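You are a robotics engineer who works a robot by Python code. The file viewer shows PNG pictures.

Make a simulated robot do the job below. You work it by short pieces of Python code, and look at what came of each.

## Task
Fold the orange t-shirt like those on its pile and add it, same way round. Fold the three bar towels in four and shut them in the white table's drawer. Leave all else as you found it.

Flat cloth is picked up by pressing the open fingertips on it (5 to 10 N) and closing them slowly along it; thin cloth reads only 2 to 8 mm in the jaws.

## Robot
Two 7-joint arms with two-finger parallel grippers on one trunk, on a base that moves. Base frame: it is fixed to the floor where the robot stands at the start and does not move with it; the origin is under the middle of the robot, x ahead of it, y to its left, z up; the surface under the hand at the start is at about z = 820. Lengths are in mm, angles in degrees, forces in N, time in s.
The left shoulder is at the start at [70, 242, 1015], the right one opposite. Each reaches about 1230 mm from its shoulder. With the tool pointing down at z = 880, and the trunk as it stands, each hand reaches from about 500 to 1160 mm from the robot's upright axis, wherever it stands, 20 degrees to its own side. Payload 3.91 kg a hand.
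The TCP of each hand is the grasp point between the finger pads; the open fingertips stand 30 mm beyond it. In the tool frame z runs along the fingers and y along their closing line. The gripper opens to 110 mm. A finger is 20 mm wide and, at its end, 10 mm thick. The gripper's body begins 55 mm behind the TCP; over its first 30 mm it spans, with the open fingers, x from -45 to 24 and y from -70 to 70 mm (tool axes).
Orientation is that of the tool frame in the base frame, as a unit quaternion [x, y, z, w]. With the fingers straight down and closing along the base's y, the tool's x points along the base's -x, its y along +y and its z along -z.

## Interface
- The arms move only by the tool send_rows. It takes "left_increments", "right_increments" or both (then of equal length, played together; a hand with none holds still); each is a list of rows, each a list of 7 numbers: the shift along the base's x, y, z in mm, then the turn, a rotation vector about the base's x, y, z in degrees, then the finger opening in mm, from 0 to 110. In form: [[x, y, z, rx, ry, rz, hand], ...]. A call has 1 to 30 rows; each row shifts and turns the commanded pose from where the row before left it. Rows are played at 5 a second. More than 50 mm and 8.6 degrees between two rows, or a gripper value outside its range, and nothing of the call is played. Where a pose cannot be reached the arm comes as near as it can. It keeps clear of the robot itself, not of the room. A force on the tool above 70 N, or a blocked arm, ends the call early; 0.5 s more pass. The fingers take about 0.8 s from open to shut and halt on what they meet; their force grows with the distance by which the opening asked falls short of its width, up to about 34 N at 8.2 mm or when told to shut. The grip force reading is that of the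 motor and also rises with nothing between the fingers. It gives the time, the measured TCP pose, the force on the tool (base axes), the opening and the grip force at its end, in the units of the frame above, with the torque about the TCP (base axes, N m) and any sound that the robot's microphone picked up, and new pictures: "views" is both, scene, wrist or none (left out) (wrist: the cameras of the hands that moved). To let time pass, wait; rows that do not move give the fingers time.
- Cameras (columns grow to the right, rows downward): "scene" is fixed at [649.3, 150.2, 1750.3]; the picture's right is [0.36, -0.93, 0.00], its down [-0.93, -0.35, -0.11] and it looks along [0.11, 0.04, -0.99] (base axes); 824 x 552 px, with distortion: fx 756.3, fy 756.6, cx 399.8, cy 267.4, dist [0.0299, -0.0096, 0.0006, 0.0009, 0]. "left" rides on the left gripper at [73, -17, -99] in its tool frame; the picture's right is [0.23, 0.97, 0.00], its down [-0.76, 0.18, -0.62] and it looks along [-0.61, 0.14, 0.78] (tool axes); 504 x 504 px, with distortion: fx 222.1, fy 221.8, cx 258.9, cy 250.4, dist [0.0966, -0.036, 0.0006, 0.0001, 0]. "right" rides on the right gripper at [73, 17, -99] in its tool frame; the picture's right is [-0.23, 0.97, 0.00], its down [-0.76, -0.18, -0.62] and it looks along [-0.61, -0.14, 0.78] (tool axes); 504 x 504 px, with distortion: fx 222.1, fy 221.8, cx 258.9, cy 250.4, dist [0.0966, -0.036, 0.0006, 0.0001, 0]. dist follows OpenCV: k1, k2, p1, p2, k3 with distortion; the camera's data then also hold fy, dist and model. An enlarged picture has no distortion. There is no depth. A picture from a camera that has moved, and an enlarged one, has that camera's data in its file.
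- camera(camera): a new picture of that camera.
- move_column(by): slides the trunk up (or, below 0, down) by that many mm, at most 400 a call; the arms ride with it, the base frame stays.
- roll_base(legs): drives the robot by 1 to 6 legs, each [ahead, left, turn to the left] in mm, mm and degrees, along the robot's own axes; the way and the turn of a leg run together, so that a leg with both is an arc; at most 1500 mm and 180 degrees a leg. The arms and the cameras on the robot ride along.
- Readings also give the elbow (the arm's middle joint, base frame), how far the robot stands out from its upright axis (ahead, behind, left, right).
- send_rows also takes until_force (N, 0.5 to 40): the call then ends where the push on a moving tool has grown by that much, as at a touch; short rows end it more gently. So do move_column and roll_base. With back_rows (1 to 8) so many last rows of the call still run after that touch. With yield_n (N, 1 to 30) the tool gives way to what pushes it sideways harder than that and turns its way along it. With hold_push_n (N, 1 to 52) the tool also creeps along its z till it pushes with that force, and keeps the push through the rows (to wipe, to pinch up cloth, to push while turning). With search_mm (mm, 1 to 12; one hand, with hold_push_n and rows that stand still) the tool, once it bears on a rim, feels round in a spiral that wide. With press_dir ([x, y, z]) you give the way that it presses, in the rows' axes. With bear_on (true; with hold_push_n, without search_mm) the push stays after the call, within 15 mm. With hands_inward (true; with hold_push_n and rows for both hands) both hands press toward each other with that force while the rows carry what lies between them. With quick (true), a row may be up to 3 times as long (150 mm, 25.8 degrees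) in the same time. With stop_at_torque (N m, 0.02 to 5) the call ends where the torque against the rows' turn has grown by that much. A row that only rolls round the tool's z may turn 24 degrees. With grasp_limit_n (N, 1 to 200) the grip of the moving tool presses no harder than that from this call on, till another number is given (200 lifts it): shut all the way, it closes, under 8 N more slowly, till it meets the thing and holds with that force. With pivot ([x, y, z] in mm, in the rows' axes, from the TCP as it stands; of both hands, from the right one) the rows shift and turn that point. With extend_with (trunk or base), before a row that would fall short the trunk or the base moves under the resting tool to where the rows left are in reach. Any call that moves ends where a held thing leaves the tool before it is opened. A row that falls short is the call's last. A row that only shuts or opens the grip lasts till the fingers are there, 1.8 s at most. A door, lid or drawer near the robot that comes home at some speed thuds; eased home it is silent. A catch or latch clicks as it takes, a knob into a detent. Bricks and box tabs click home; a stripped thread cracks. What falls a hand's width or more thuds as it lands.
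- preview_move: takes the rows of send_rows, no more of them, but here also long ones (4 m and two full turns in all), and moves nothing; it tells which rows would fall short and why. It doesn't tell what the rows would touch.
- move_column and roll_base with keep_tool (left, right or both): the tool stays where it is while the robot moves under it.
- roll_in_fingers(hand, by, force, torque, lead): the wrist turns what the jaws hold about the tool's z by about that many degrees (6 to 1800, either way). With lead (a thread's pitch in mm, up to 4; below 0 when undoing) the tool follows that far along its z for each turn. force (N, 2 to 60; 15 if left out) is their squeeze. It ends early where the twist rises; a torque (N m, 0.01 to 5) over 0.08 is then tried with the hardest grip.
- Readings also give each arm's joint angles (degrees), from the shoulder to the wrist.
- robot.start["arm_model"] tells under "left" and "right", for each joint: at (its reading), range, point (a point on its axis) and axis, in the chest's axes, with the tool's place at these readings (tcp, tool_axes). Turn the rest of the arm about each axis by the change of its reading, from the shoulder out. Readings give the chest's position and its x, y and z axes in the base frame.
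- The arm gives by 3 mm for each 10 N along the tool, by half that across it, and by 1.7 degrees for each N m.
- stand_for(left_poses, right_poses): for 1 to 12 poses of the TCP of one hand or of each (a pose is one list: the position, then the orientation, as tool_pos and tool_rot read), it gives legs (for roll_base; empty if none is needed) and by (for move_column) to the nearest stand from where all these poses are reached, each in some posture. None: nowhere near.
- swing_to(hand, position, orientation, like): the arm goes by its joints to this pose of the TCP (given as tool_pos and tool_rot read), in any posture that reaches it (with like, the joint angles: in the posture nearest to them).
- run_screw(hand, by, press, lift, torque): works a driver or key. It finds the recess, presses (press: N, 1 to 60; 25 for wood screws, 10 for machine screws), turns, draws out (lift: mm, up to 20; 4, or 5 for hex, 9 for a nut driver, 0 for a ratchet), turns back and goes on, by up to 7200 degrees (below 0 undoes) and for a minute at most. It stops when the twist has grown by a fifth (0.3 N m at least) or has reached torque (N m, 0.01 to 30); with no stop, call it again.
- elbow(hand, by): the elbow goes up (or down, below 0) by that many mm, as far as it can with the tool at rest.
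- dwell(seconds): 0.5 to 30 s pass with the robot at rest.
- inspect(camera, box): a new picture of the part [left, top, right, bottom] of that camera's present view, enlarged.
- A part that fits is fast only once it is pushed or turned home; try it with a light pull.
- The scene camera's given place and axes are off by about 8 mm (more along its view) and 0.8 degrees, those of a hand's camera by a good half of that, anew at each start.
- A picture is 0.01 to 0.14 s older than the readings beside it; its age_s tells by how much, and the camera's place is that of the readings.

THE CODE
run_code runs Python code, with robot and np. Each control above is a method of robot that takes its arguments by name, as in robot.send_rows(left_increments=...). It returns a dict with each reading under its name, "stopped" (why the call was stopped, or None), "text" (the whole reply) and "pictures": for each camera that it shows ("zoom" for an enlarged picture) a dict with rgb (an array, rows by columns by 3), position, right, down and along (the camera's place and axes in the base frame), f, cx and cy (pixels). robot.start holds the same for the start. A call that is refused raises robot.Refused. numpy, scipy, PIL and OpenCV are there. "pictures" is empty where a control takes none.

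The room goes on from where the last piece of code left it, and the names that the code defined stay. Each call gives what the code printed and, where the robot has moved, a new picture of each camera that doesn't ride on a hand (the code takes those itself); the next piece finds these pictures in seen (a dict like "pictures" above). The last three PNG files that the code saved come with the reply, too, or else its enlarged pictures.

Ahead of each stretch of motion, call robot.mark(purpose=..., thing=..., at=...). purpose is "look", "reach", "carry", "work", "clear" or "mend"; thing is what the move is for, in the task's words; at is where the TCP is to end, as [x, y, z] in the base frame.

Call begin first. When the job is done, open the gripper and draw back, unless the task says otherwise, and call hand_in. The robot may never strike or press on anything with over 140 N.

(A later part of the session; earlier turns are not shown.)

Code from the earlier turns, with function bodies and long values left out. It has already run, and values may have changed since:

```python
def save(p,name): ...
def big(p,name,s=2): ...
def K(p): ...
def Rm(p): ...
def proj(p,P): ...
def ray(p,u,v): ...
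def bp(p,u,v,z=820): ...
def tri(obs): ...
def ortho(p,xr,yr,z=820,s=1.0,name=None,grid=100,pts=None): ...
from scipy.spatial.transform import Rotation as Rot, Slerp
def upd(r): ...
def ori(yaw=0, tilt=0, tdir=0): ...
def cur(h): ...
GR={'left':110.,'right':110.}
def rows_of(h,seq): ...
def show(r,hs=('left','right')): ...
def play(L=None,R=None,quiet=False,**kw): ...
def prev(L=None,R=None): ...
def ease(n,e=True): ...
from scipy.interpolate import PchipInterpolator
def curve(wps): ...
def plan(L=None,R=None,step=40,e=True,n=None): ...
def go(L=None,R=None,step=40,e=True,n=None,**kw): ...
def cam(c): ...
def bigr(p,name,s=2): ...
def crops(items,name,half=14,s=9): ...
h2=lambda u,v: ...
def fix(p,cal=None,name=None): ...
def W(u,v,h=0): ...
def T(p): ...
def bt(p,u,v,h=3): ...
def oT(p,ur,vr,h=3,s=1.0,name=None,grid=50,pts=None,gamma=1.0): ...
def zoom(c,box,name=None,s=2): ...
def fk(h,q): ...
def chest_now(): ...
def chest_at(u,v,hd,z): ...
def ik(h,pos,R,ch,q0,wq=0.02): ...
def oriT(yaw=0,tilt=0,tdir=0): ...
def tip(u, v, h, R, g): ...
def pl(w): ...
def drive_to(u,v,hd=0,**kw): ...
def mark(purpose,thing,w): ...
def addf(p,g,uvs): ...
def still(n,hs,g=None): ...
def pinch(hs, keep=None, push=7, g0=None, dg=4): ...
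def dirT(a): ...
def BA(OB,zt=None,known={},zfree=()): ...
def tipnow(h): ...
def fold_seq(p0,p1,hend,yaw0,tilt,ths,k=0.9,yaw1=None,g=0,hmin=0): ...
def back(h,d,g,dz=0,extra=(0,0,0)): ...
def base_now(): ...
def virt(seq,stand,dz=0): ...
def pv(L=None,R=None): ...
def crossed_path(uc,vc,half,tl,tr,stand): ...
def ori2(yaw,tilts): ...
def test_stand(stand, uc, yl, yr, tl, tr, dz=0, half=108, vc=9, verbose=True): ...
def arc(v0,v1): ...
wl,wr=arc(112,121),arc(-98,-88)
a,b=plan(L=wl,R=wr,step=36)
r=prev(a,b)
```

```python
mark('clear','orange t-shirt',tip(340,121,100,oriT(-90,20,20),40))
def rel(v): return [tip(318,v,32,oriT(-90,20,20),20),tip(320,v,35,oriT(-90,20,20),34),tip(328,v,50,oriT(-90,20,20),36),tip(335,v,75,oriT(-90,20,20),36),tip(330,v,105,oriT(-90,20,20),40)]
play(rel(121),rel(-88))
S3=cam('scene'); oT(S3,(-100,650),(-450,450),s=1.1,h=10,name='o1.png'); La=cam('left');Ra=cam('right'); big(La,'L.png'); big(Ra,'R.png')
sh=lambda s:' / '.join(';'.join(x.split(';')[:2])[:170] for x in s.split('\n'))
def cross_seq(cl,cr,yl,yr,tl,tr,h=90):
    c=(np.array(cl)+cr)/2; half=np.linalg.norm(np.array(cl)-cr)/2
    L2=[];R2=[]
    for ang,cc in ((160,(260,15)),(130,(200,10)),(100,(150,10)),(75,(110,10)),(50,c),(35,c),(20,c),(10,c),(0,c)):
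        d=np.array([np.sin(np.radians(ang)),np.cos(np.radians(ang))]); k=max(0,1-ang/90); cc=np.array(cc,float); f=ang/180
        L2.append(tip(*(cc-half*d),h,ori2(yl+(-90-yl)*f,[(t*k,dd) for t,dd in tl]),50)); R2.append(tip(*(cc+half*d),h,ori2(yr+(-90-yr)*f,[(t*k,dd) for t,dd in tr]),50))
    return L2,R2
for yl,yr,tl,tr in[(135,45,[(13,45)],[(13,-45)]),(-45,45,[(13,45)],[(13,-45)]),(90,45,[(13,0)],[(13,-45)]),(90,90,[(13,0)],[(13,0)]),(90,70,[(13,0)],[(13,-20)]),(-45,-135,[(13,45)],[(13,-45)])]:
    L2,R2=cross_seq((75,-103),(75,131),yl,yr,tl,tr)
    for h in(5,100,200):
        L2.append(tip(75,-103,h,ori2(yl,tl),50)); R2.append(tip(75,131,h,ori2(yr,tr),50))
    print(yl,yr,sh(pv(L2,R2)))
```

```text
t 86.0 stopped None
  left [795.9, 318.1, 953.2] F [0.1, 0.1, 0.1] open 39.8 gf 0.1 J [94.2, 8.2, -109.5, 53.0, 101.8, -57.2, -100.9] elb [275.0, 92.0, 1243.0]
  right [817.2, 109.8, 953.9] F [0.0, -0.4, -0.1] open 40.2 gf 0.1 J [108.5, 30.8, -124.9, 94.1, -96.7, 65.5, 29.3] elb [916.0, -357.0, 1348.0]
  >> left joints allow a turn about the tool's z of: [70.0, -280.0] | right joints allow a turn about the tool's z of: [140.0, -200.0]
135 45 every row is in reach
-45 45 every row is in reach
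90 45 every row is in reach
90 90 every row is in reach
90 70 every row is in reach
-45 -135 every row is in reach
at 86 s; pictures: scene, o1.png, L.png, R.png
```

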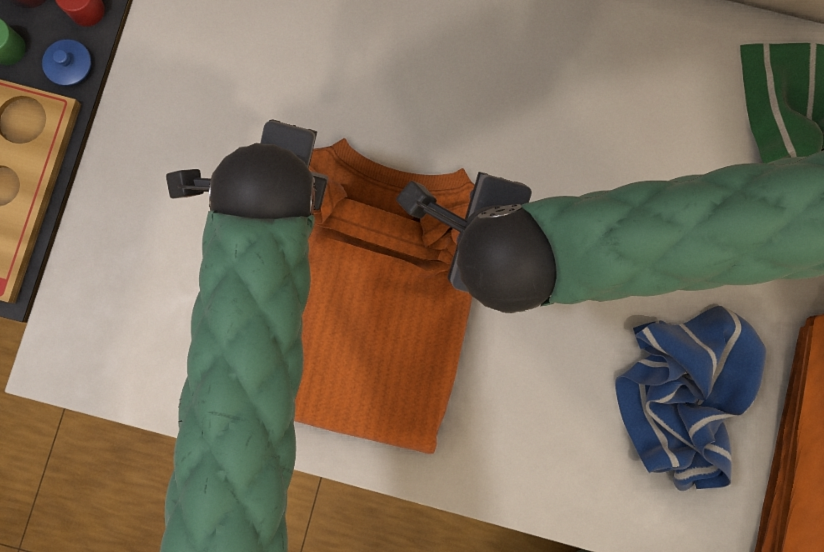

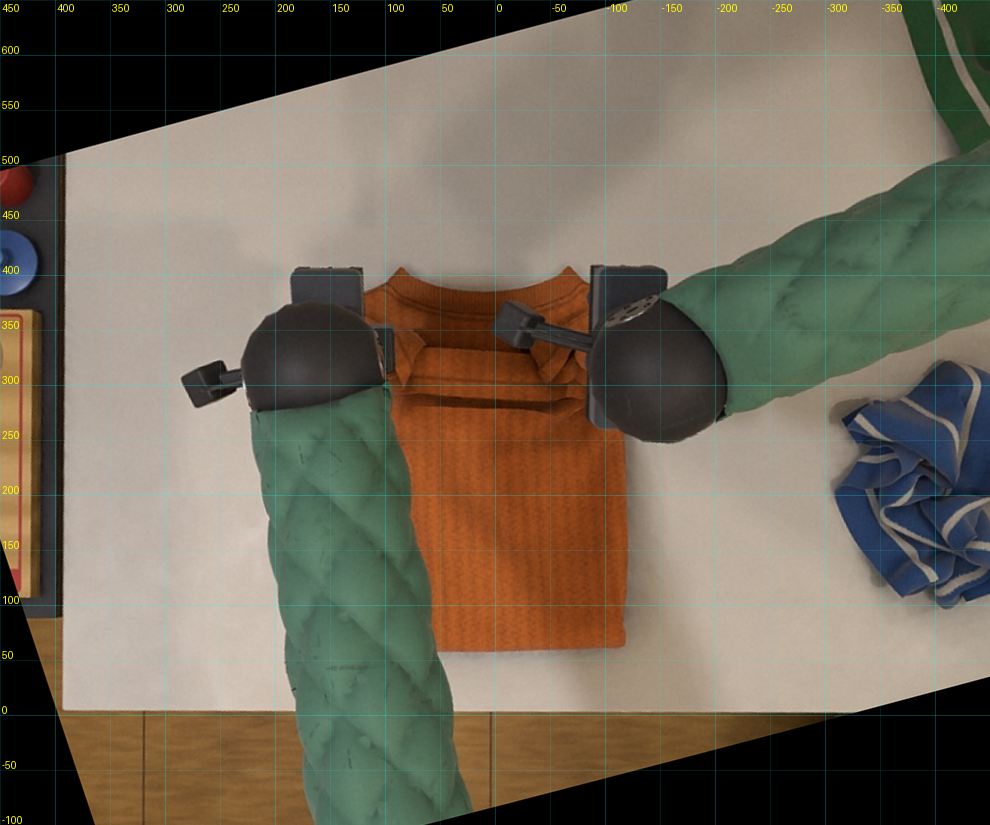

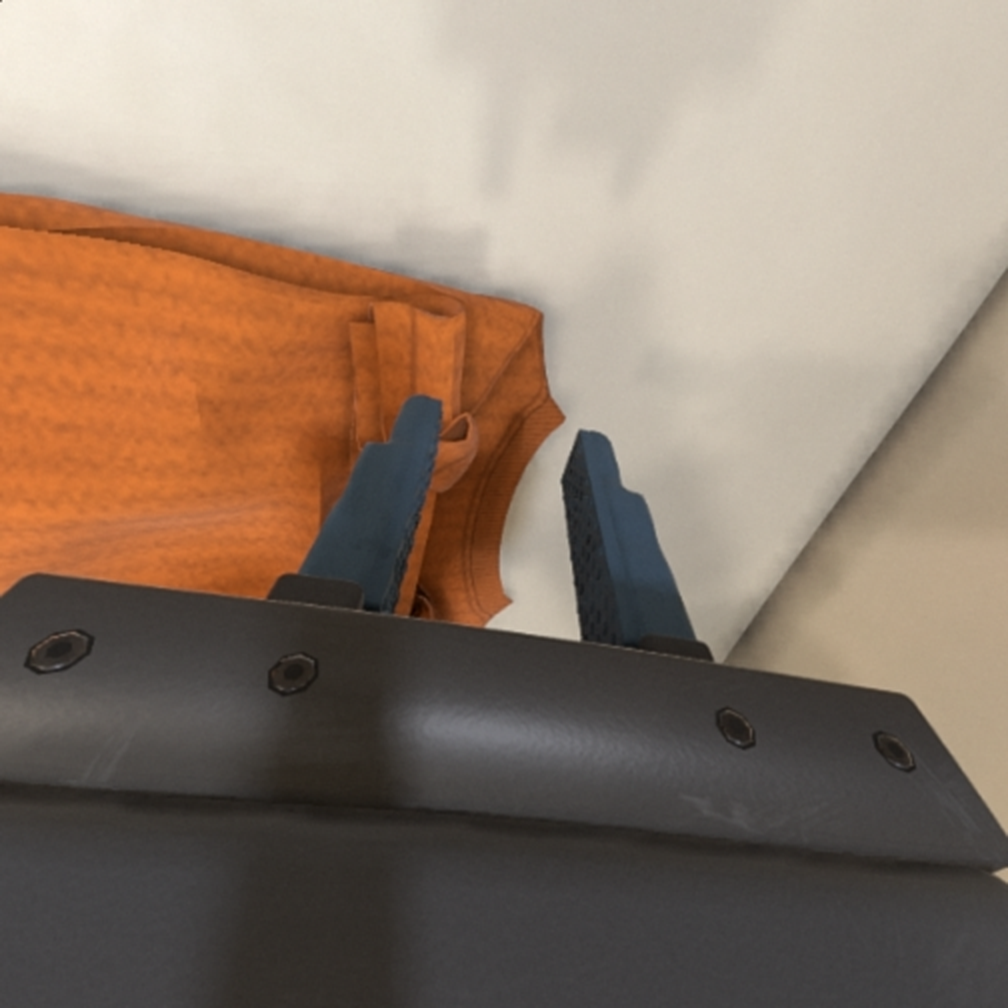

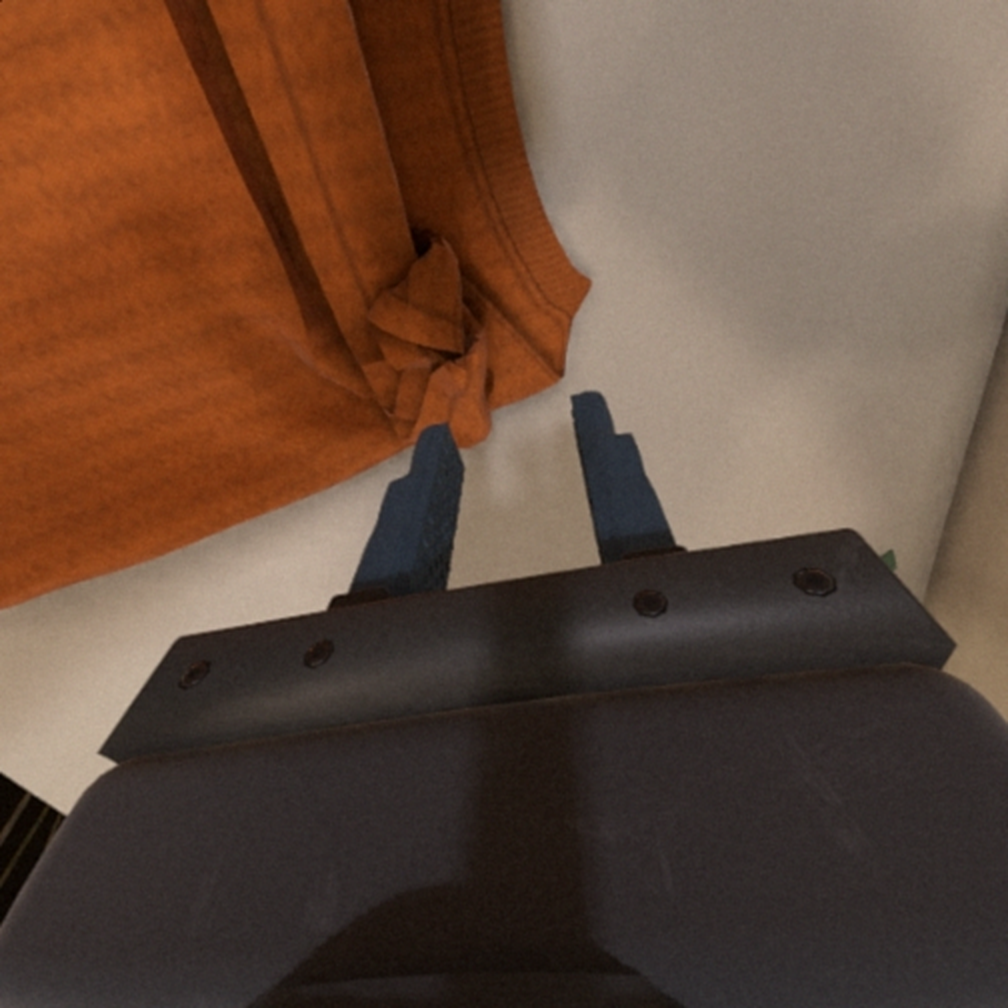

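```python
cl,cr=(74,-96),(72,123)
L2,R2=cross_seq(cl,cr,90,85,[(12,0)],[(12,-5)],h=95)
L2=[(p,R,40) for p,R,g in L2];R2=[(p,R,40) for p,R,g in R2]
L2[-1]=tip(*cl,60,oriT(90,12,0),40);R2[-1]=tip(*cr,60,oriT(85,12,-5),40)
L2[-2]=(L2[-2][0]-[0,0,10],L2[-2][1],40);R2[-2]=(R2[-2][0]-[0,0,10],R2[-2][1],40)
def plan_sync(Lw,Rw,step=42,rstep=7.6,e=True):
    # both hands pass their waypoints at the same time
    Lw=[cur('left')]+list(Lw); Rw=[cur('right')]+list(Rw); n=len(Lw)
    d=[max(max(np.linalg.norm(w[i+1][0]-w[i][0])/step,np.degrees((w[i+1][1]*w[i][1].inv()).magnitude())/rstep) for w in(Lw,Rw))+1e-3 for i in range(n-1)]
    s=np.r_[0,np.cumsum(d)]; N=int(np.ceil(s[-1]))+(2 if e else 0); s/=s[-1]
    while True:
        out=[];ok=True
        for h,w in(('left',Lw),('right',Rw)):
            f=PchipInterpolator(s,np.array([x[0] for x in w])); sl=Slerp(s,Rot.concatenate([x[1] for x in w])); G=[x[2] for x in w]
            q=[(f(min(t,1)),sl(float(min(t,1))),float(np.interp(t,s,G))) for t in ease(N,e)]
            a=np.array(rows_of(h,q)); ok&=np.linalg.norm(a[:,:3],axis=1).max()<=49 and np.linalg.norm(a[:,3:6],axis=1).max()<=8.45; out.append(q)
        if ok: return out
        N+=1
a,b=plan_sync(L2,R2); print(len(a))
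r=prev(a,b)
if 'every row' in r['text']:
    mark('reach','folded t-shirt, corners of the crease',b[-1])
    play(a,b)
    S3=cam('scene'); oT(S3,(-100,650),(-450,450),s=1.1,h=10,name='o1.png'); La=cam('left');Ra=cam('right'); big(La,'L.png'); big(Ra,'R.png')
    print(tipnow('left'),tipnow('right'))
```

```text
27
PREVIEW every row is in reach
t 92.6 stopped None
  left [564.6, 79.9, 909.5] F [0.1, 0.1, 0.1] open 39.8 gf 0.0 J [107.2, 28.0, -124.2, 108.1, 92.3, -49.6, 111.3] elb [84.0, 126.0, 1341.0]
  right [542.7, 297.6, 908.8] F [0.0, 0.0, -0.1] open 40.2 gf 0.0 J [94.2, 0.2, -111.6, 62.1, -86.4, 78.9, -148.5] elb [707.0, -150.0, 1242.0]
  >> left joints allow a turn about the tool's z of: [280.0, -70.0] | right joints allow a turn about the tool's z of: [320.0, -20.0]
[ 72.2 -95.6  60.2] [ 72.2 122.8  59.4]
at 93 s; pictures: scene, o1.png, L.png, R.png
```

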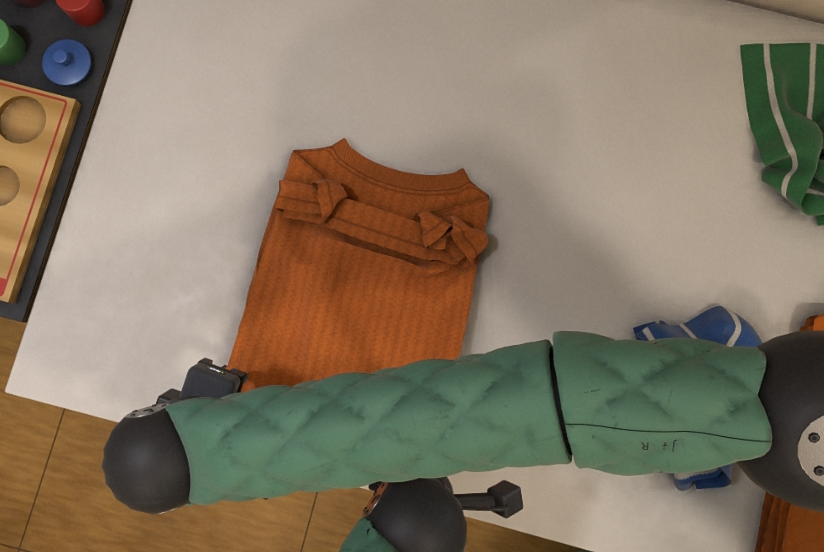

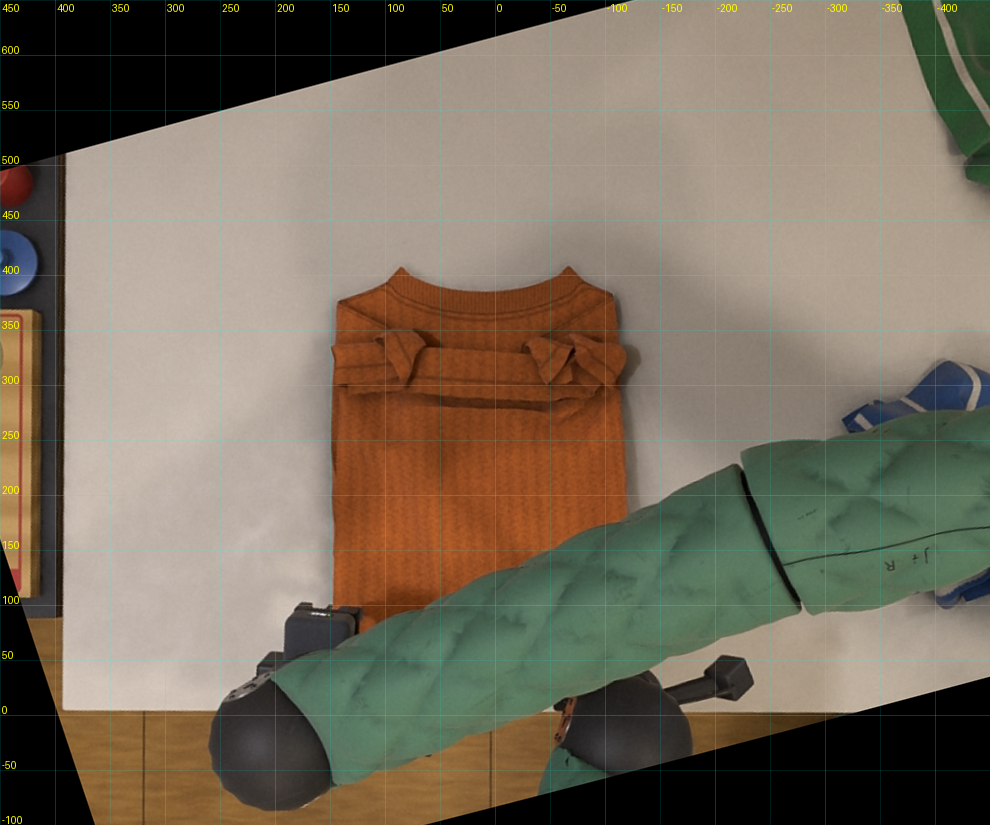

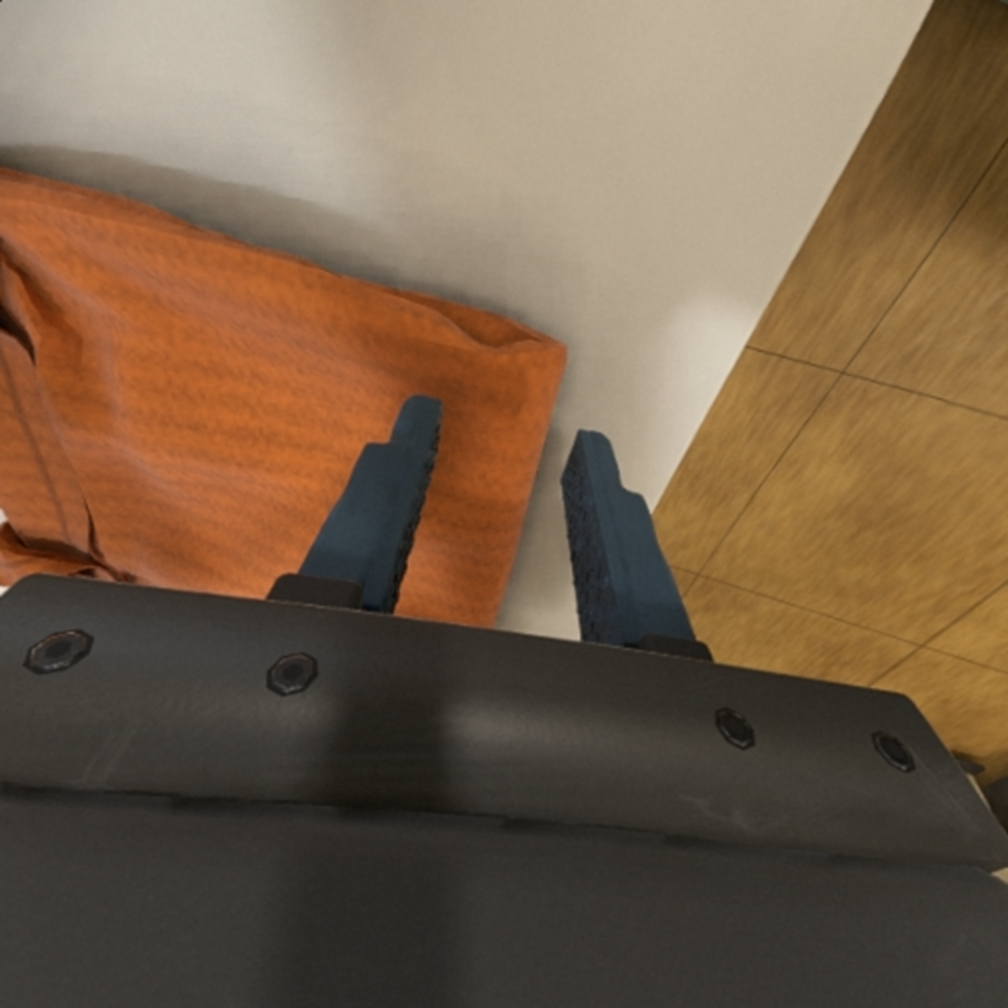

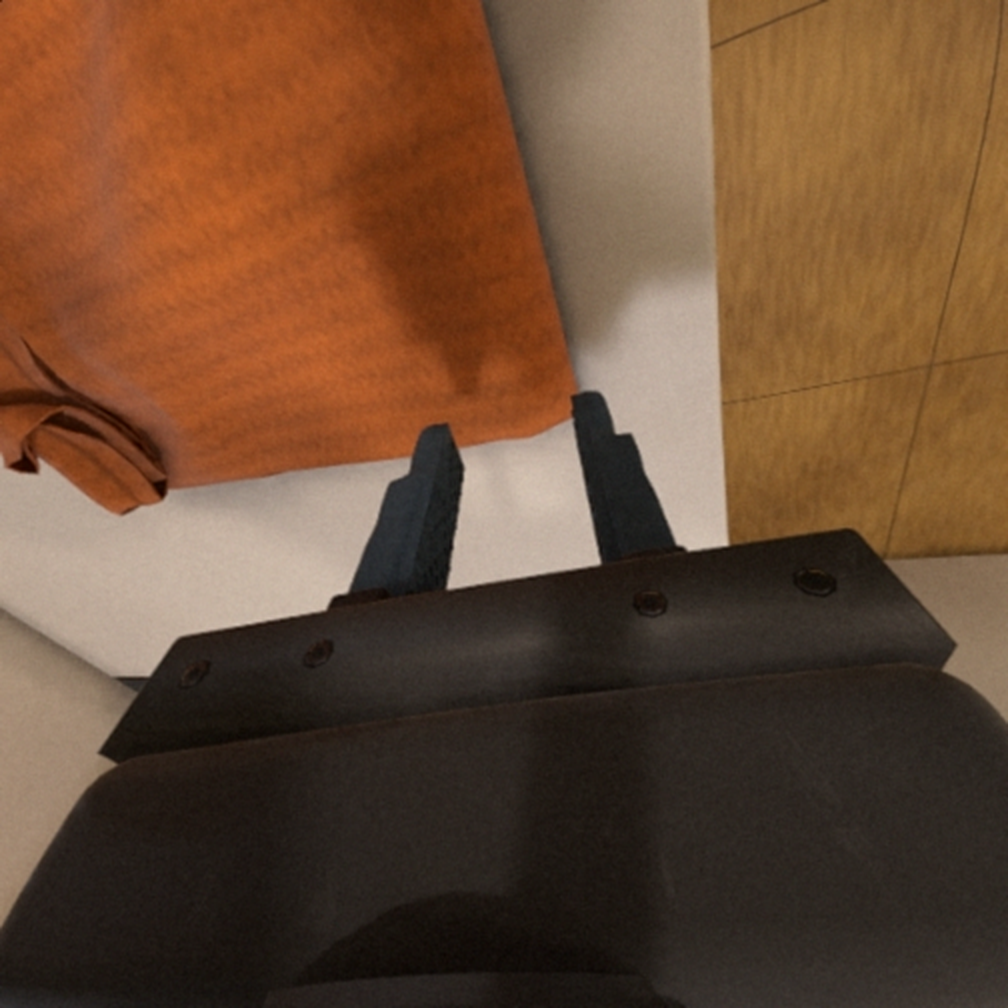

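```python
print(bt(La,*h2(567,347),8),bt(La,*h2(540,460),8),bt(La,*h2(500,610),8))
print(bt(Ra,*h2(583,412),8),bt(Ra,*h2(555,310),8),bt(Ra,*h2(510,130),8),bt(Ra,*h2(500,440),8))
def scoop_pose(pt,ang,yaw,g,hs,tmax=28,gcmd=None,dh=0):
    # pt: place of the inner finger's pad edge; ang: horizontal direction from outer to inner finger
    t=min(tmax,np.degrees(np.arcsin(min(1,hs/(g+6))))); R=oriT(yaw,t,ang)
    y=R.apply([0,1,0]); y=y if y@dirT(ang)>0 else -y
    return (W(pt[0],pt[1],hs+dh)-30*R.apply([0,0,1])-g/2*y,R,g if gcmd is None else gcmd)
ptl,ptr=(97,-96),(91,123)
gs=[40,36,32,28,24,20,16]
sl=[scoop_pose(ptl,0,90,g,10,24) for g in gs]; sr=[scoop_pose(ptr,0,88,g,10,24) for g in gs]
upL=[tip(90,-96,h,oriT(90,t,0),0) for h,t in((60,15),(150,8))]; upR=[tip(84,123,h,oriT(88,t,0),0) for h,t in((60,15),(150,8))]
print(sh(pv(sl+upL,sr+upR)))
```

```text
[  62.6 -111.     8. ] [ 60.2 -60.1   8. ] [57.7 46.8  8. ]
[ 57.  147.5   8. ] [ 58.  102.4   8. ] [58.2 48.8  8. ] [ 99.7 154.1   8. ]
every row is in reach
at 93 s; pictures: scene
```

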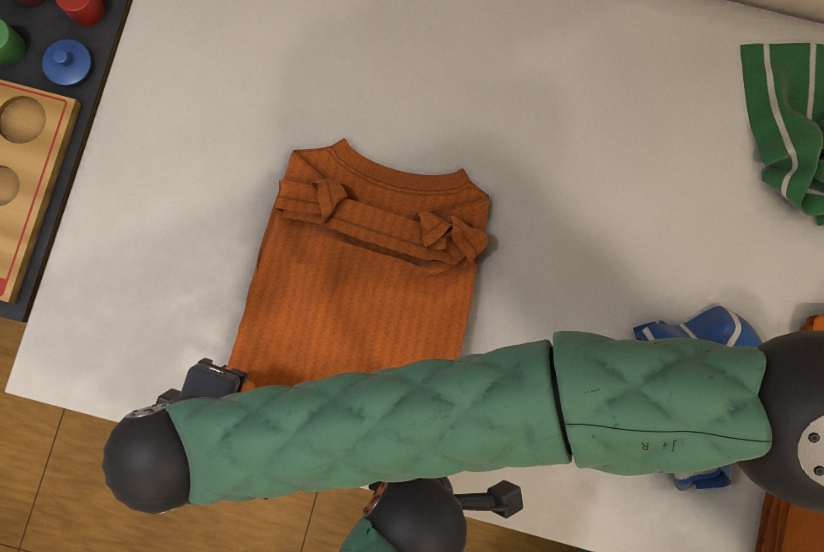

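```python
ptl,ptr=(97,-90),(93,124)
wl=scoop_pose(ptl,0,90,42,10,24,dh=6); wr=scoop_pose(ptr,0,88,42,10,24,dh=6)
mark('reach','folded t-shirt, corners of the crease',wr)
go(L=[wl],R=[wr],n=3,e=False,quiet=True)
r=upd(robot.send_rows(**still(4,('left','right')),hold_push_n=7)); show(r); print(tipnow('left'),tipnow('right'))
def scoop_close(spec,push=7):
    # spec[h]=(ang,yaw,hs,tmax); rows relative to the present pose
    a={}
    for h,(ang,yaw,hs,tmax) in spec.items():
        g0=GR[h]; gs=[g0]+list(np.arange(g0-4,13.9,-4)); seq=[scoop_pose((0,0),ang,yaw,g,hs,tmax) for g in gs]+[scoop_pose((0,0),ang,yaw,max(gs[-1]-4,hs),hs,tmax,gcmd=0.)]
        rows=[[float(x) for x in list(q[0]-p[0])+list(np.degrees((q[1]*p[1].inv()).as_rotvec()))+[q[2]]] for p,q in zip(seq[:-1],seq[1:])]
        a[h+'_increments']=rows+[[0,0,0,0,0,0,0.]]; GR[h]=0.
    n=max(len(v) for v in a.values())
    for k in a: a[k]=a[k]+[[0,0,0,0,0,0,0.]]*(n-len(a[k]))
    r=upd(robot.send_rows(**a,hold_push_n=push)); show(r,list(spec)); return r
mark('work','folded t-shirt: pinch the crease',wr)
scoop_close({'left':(0,90,10,24),'right':(0,88,10,24)})
print(tipnow('left'),tipnow('right'))
z1=zoom('left',[150,110,370,330],'z1.png'); z2=zoom('right',[150,110,370,330],'z2.png')
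```

```text
t 95.5 stopped None
  left [570.1, 86.0, 856.4] F [-1.6, 1.2, 5.1] open 42.9 gf 0.3 J [103.5, 26.1, -126.0, 105.2, 88.5, -47.2, 112.7] elb [104.0, 131.0, 1311.0]
  right [543.5, 298.5, 855.9] F [0.9, -1.8, 7.9] open 42.9 gf 0.1 J [91.0, -0.4, -113.0, 60.7, -89.2, 75.0, -150.7] elb [703.0, -147.0, 1211.0]
  >> left joints allow a turn about the tool's z of: [280.0, -60.0] | right joints allow a turn about the tool's z of: [320.0, -20.0]
[ 78.1 -89.6   7. ] [ 73.3 124.4   6.5]
t 97.9 stopped None
  left [581.1, 87.0, 856.2] F [-1.1, -0.5, 4.5] open 7.0 gf 31.2 J [101.2, 29.5, -124.4, 107.7, 76.9, -38.2, 119.9] elb [74.0, 137.0, 1289.0]
  right [554.2, 299.2, 854.5] F [0.0, -0.6, 3.3] open 8.2 gf 16.3 J [93.0, -3.3, -118.6, 61.1, -95.2, 77.7, -146.2] elb [679.0, -137.0, 1226.0]
  >> left joints allow a turn about the tool's z of: [290.0, -60.0] | right joints allow a turn about the tool's z of: [320.0, -20.0]
[ 95.  -89.7   8.7] [ 90.1 124.    7.1]
at 98 s; pictures: scene, z1.png, z2.png
```

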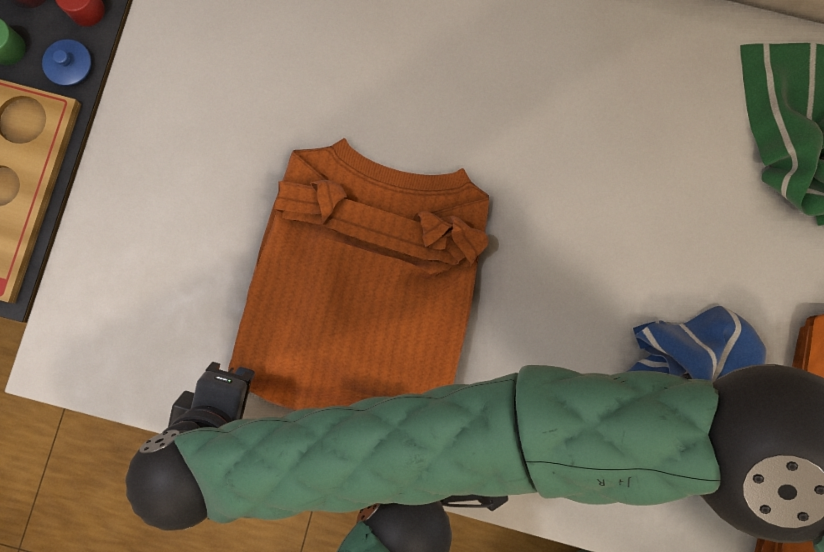

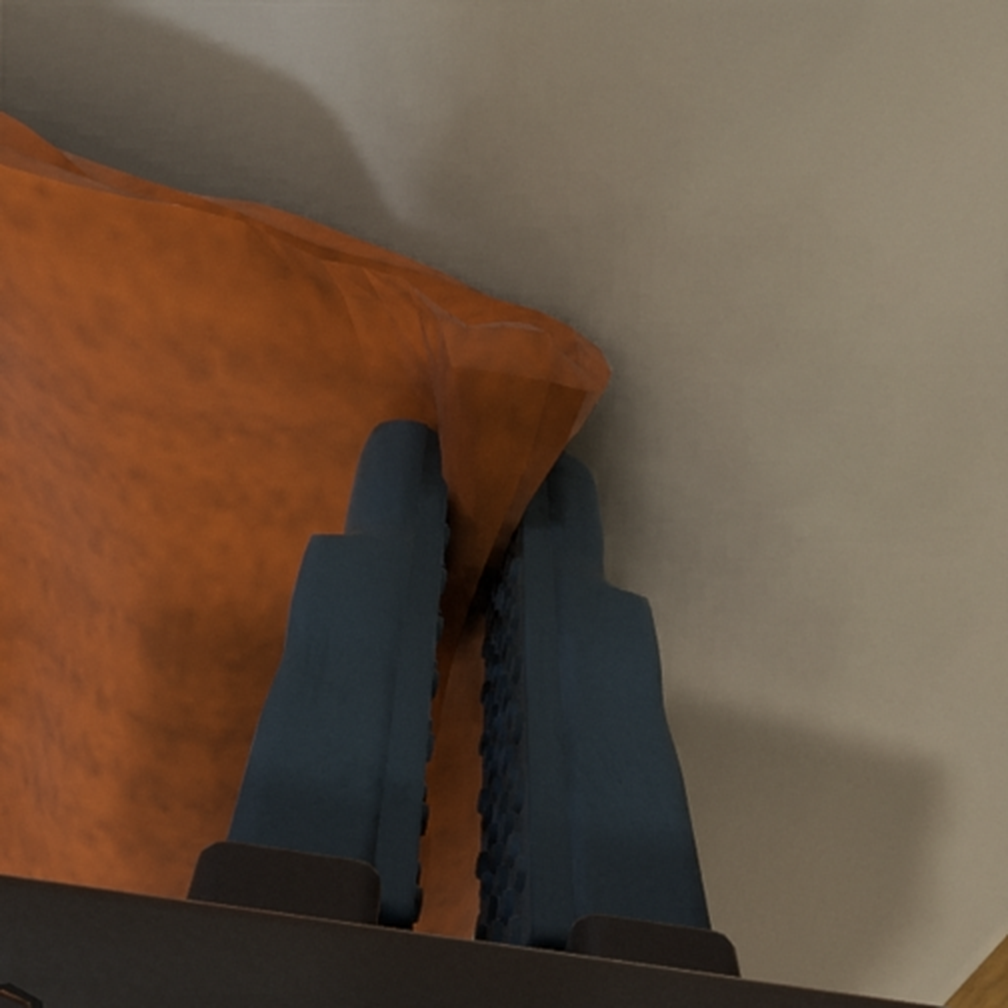

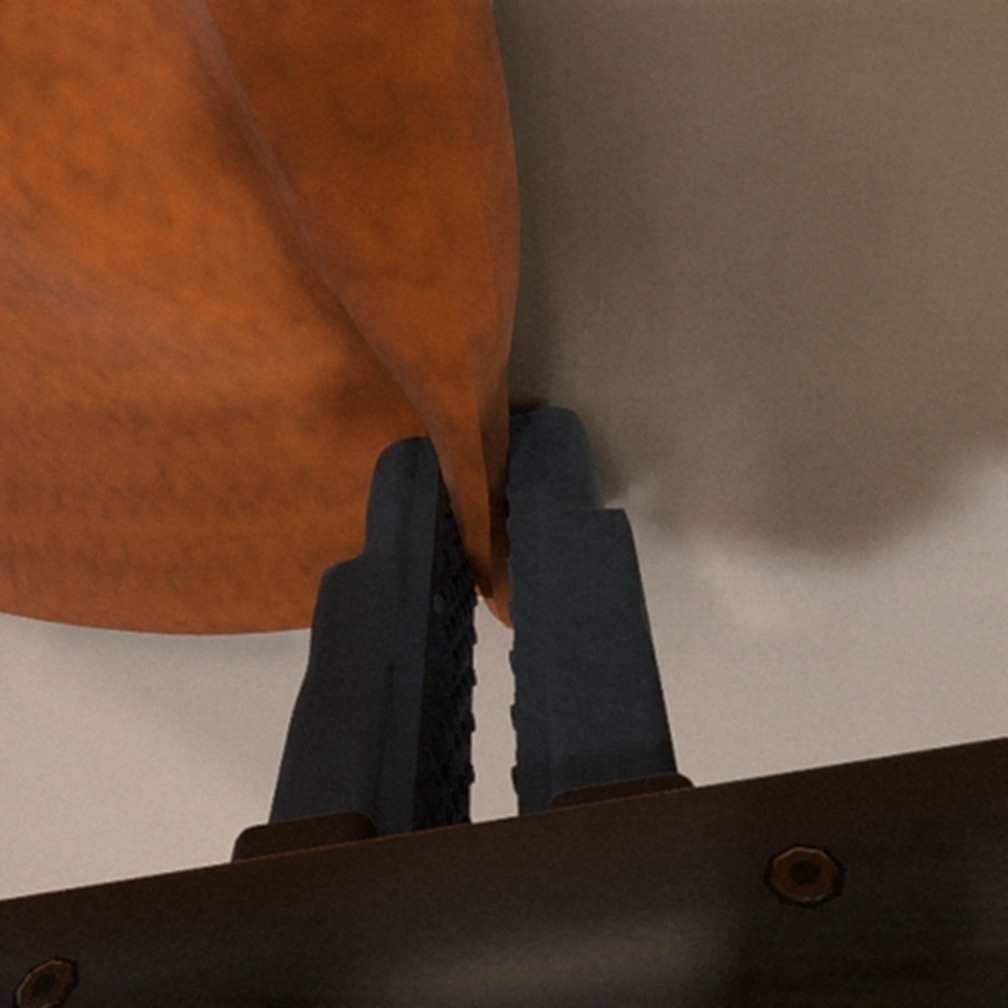

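```python
half=107.
def orb(ang,c,h,t):
    d=np.array([np.sin(np.radians(ang)),np.cos(np.radians(ang))]); c=np.array(c,float)
    return tip(*(c-half*d),h,oriT(90-ang,t,-ang),0),tip(*(c+half*d),h,oriT(88-ang,t,-ang),0)
wp=[orb(0,(97,17),70,20),orb(0,(110,17),170,12),orb(4,(130,16),270,6),orb(14,(145,15),350,2),orb(35,(155,13),400,0),orb(65,(165,10),412,-2),orb(95,(170,8),412,-6),orb(125,(170,5),412,-10)]
a,b=plan_sync([w[0] for w in wp],[w[1] for w in wp],step=36,rstep=6.5); print(len(a))
r=prev(a,b)
if 'every row' in r['text']:
    mark('carry','folded t-shirt to its pile',b[-1])
    play(a,b)
    S3=cam('scene'); La=cam('left');Ra=cam('right'); big(La,'L.png'); big(Ra,'R.png')
    print(tipnow('left'),tipnow('right'))
```

```text
30
PREVIEW left hand would fall short: row 7 (row 7: the arm would meet the other arm; short by 26.0 mm and 2.0 degrees; another posture of the arm reaches the last pose; with extend_with the robot looks for a place from which the rows are in reach)
at 98 s; pictures: scene
```

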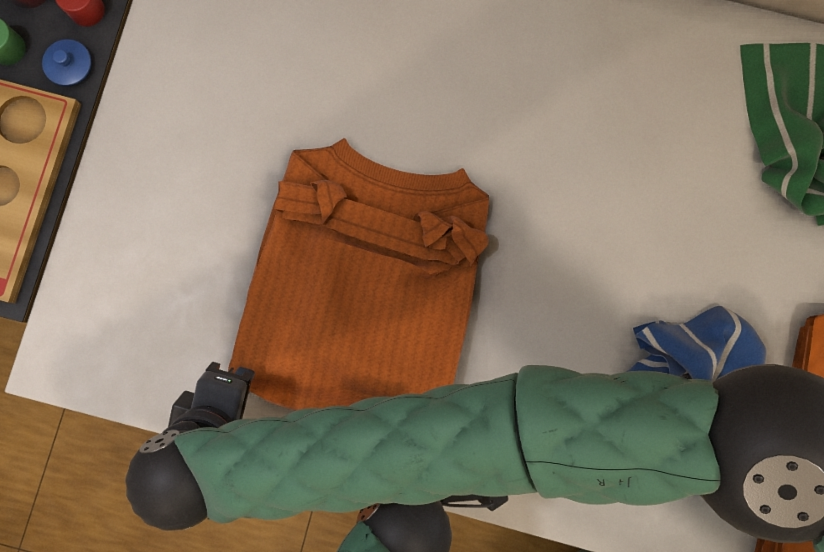

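```python
def orb(ang,c,h,tl,tr):
    d=np.array([np.sin(np.radians(ang)),np.cos(np.radians(ang))]); c=np.array(c,float)
    return tip(*(c-half*d),h,oriT(90-ang,tl,-ang),0),tip(*(c+half*d),h,oriT(88-ang,tr,-ang),0)
wp=[orb(0,(93,17),70,25,18),orb(1,(95,17),170,25,10),orb(6,(102,16),270,24,4),orb(16,(115,15),350,20,0),orb(36,(135,13),400,12,0),orb(65,(160,10),412,2,-2),orb(95,(170,8),412,-6,-6),orb(125,(170,5),412,-10,-10)]
a,b=plan_sync([w[0] for w in wp],[w[1] for w in wp],step=38,rstep=7); print(len(a))
r=prev(a,b)
if 'every row' in r['text']:
    mark('carry','folded t-shirt to its pile',b[-1])
    play(a,b)
    S3=cam('scene'); La=cam('left');Ra=cam('right'); big(La,'L.png'); big(Ra,'R.png')
    print(tipnow('left'),tipnow('right'))
```

```text
28
PREVIEW every row is in reach
t 104.5 stopped None
  left [562.2, 237.4, 1259.1] F [0.3, -0.3, -0.4] open 6.2 gf 27.3 J [114.7, 31.1, -100.5, 86.9, 102.1, -87.7, -35.5] elb [48.0, 106.0, 1411.0]
  right [749.0, 134.3, 1259.6] F [-0.2, 0.2, -1.1] open 7.0 gf 12.5 J [120.5, 29.8, -109.4, 86.6, -72.1, 82.1, -35.3] elb [888.0, -382.0, 1452.0]
  >> left joints allow a turn about the tool's z of: [130.0, -210.0] | right joints allow a turn about the tool's z of: [220.0, -130.0]
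[ 82.4  65.9 409.6] [257.7 -55.7 410. ]
at 105 s; pictures: scene, L.png, R.png
```

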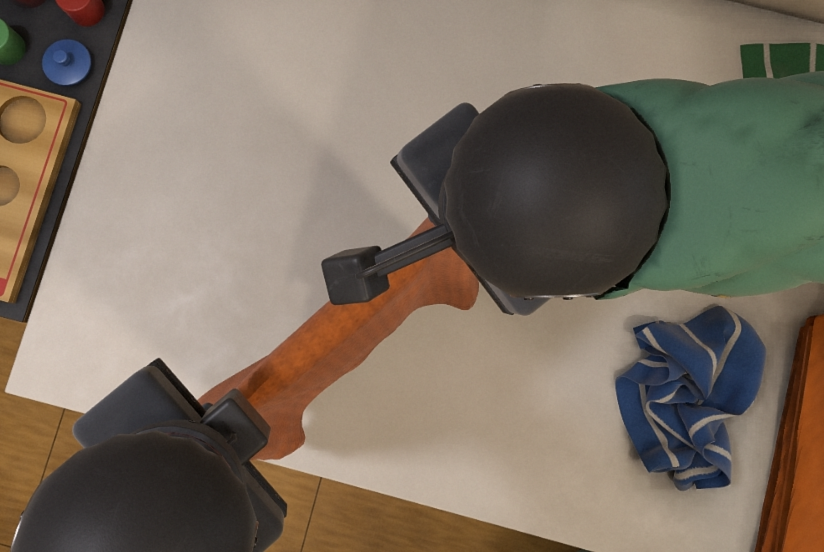

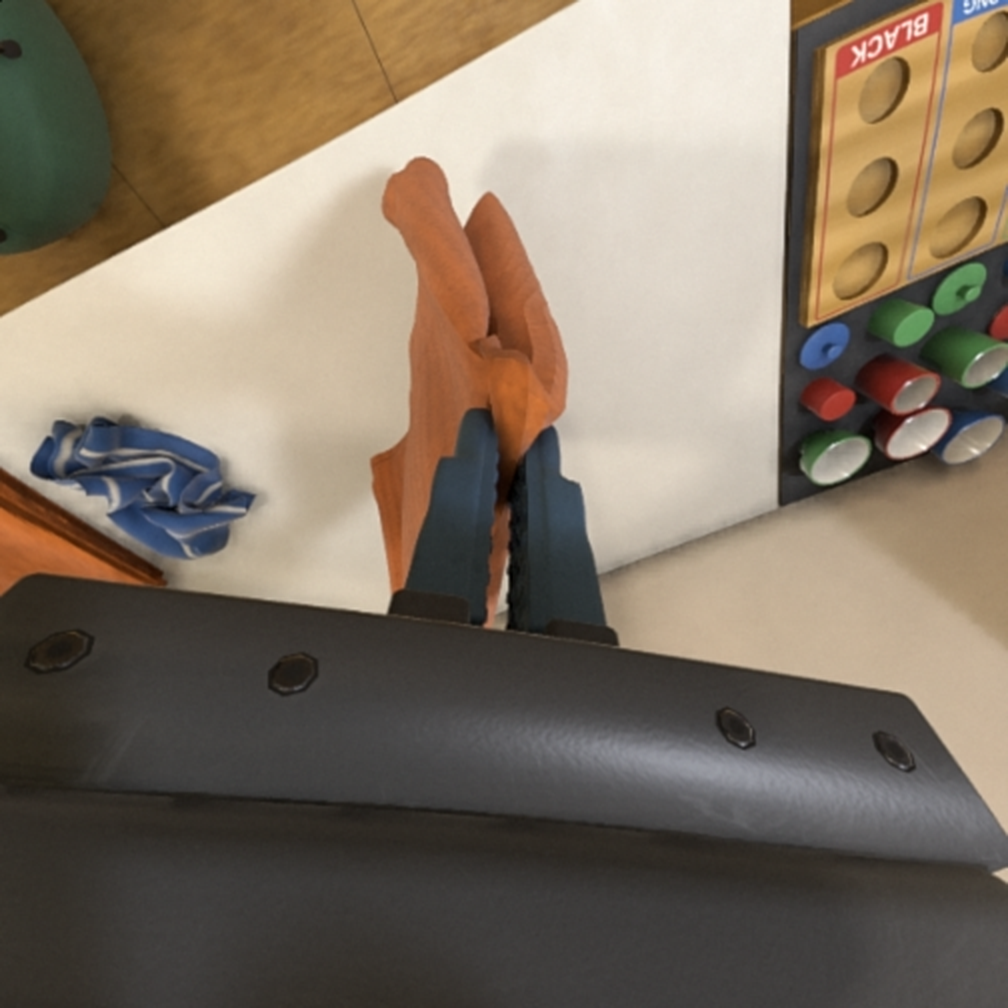

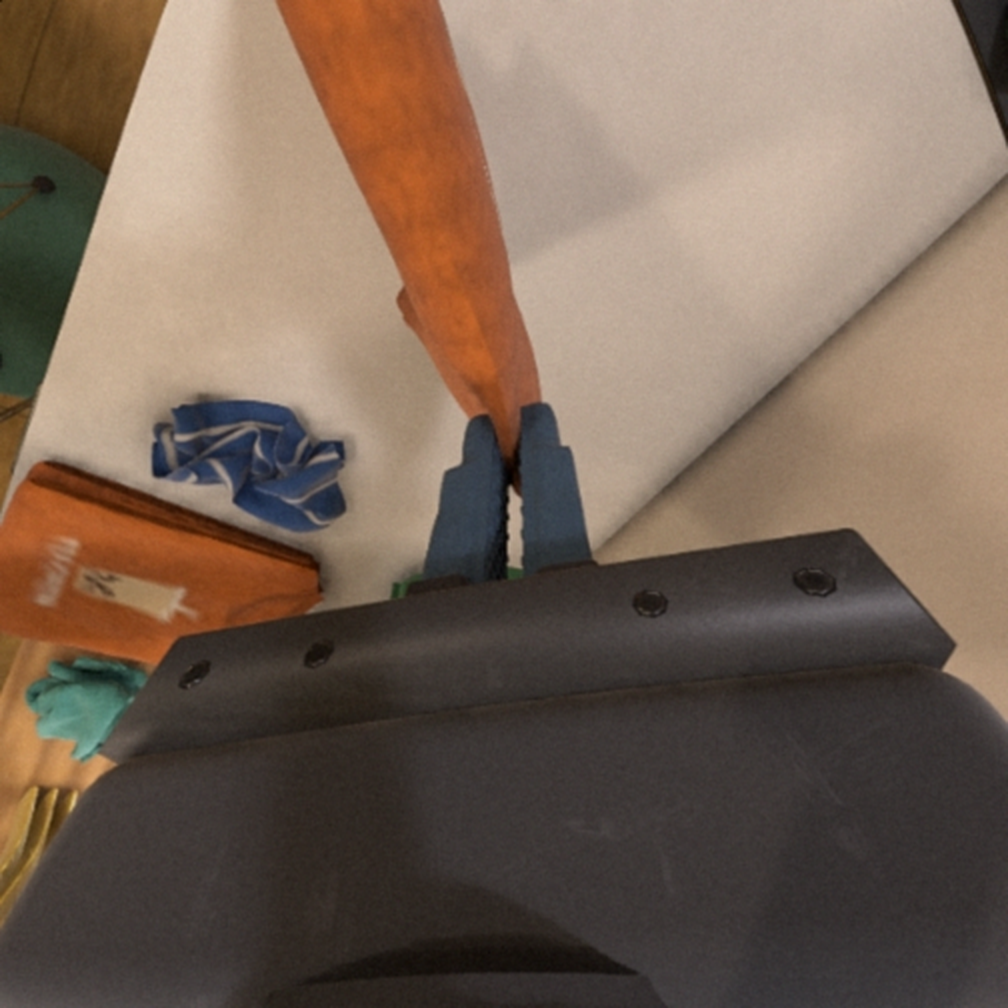

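```python
zq=zoom('right',[0,210,180,390],'z1.png')
mark('carry','folded t-shirt to its pile',W(350,-759,440))
r=drive_to(-540,-652,0); show(r)
La=cam('left');Ra=cam('right'); big(La,'L.png'); big(Ra,'R.png')
print(tipnow('left'),tipnow('right'))
```

```text
leg [-150.90143698849323, 156.90038835506257, -54.849999999999994] now [-537.4 -645.5    0. ] -0.25 None
t 108.2 stopped None
  left [885.2, -340.7, 1258.1] F [0.1, -0.3, -0.4] open 6.2 gf 27.8 J [114.6, 31.0, -100.6, 86.8, 102.0, -87.6, -35.5] elb [482.0, 5.0, 1411.0]
  right [907.3, -552.8, 1258.8] F [-0.2, 0.0, -0.8] open 6.6 gf 12.2 J [120.4, 29.8, -109.4, 86.6, -72.1, 82.1, -35.3] elb [562.0, -962.0, 1451.0]
[ 347.1 -546.4  408.6] [ 347.4 -759.6  409.2]
at 109 s; pictures: scene, z1.png, L.png, R.png
```

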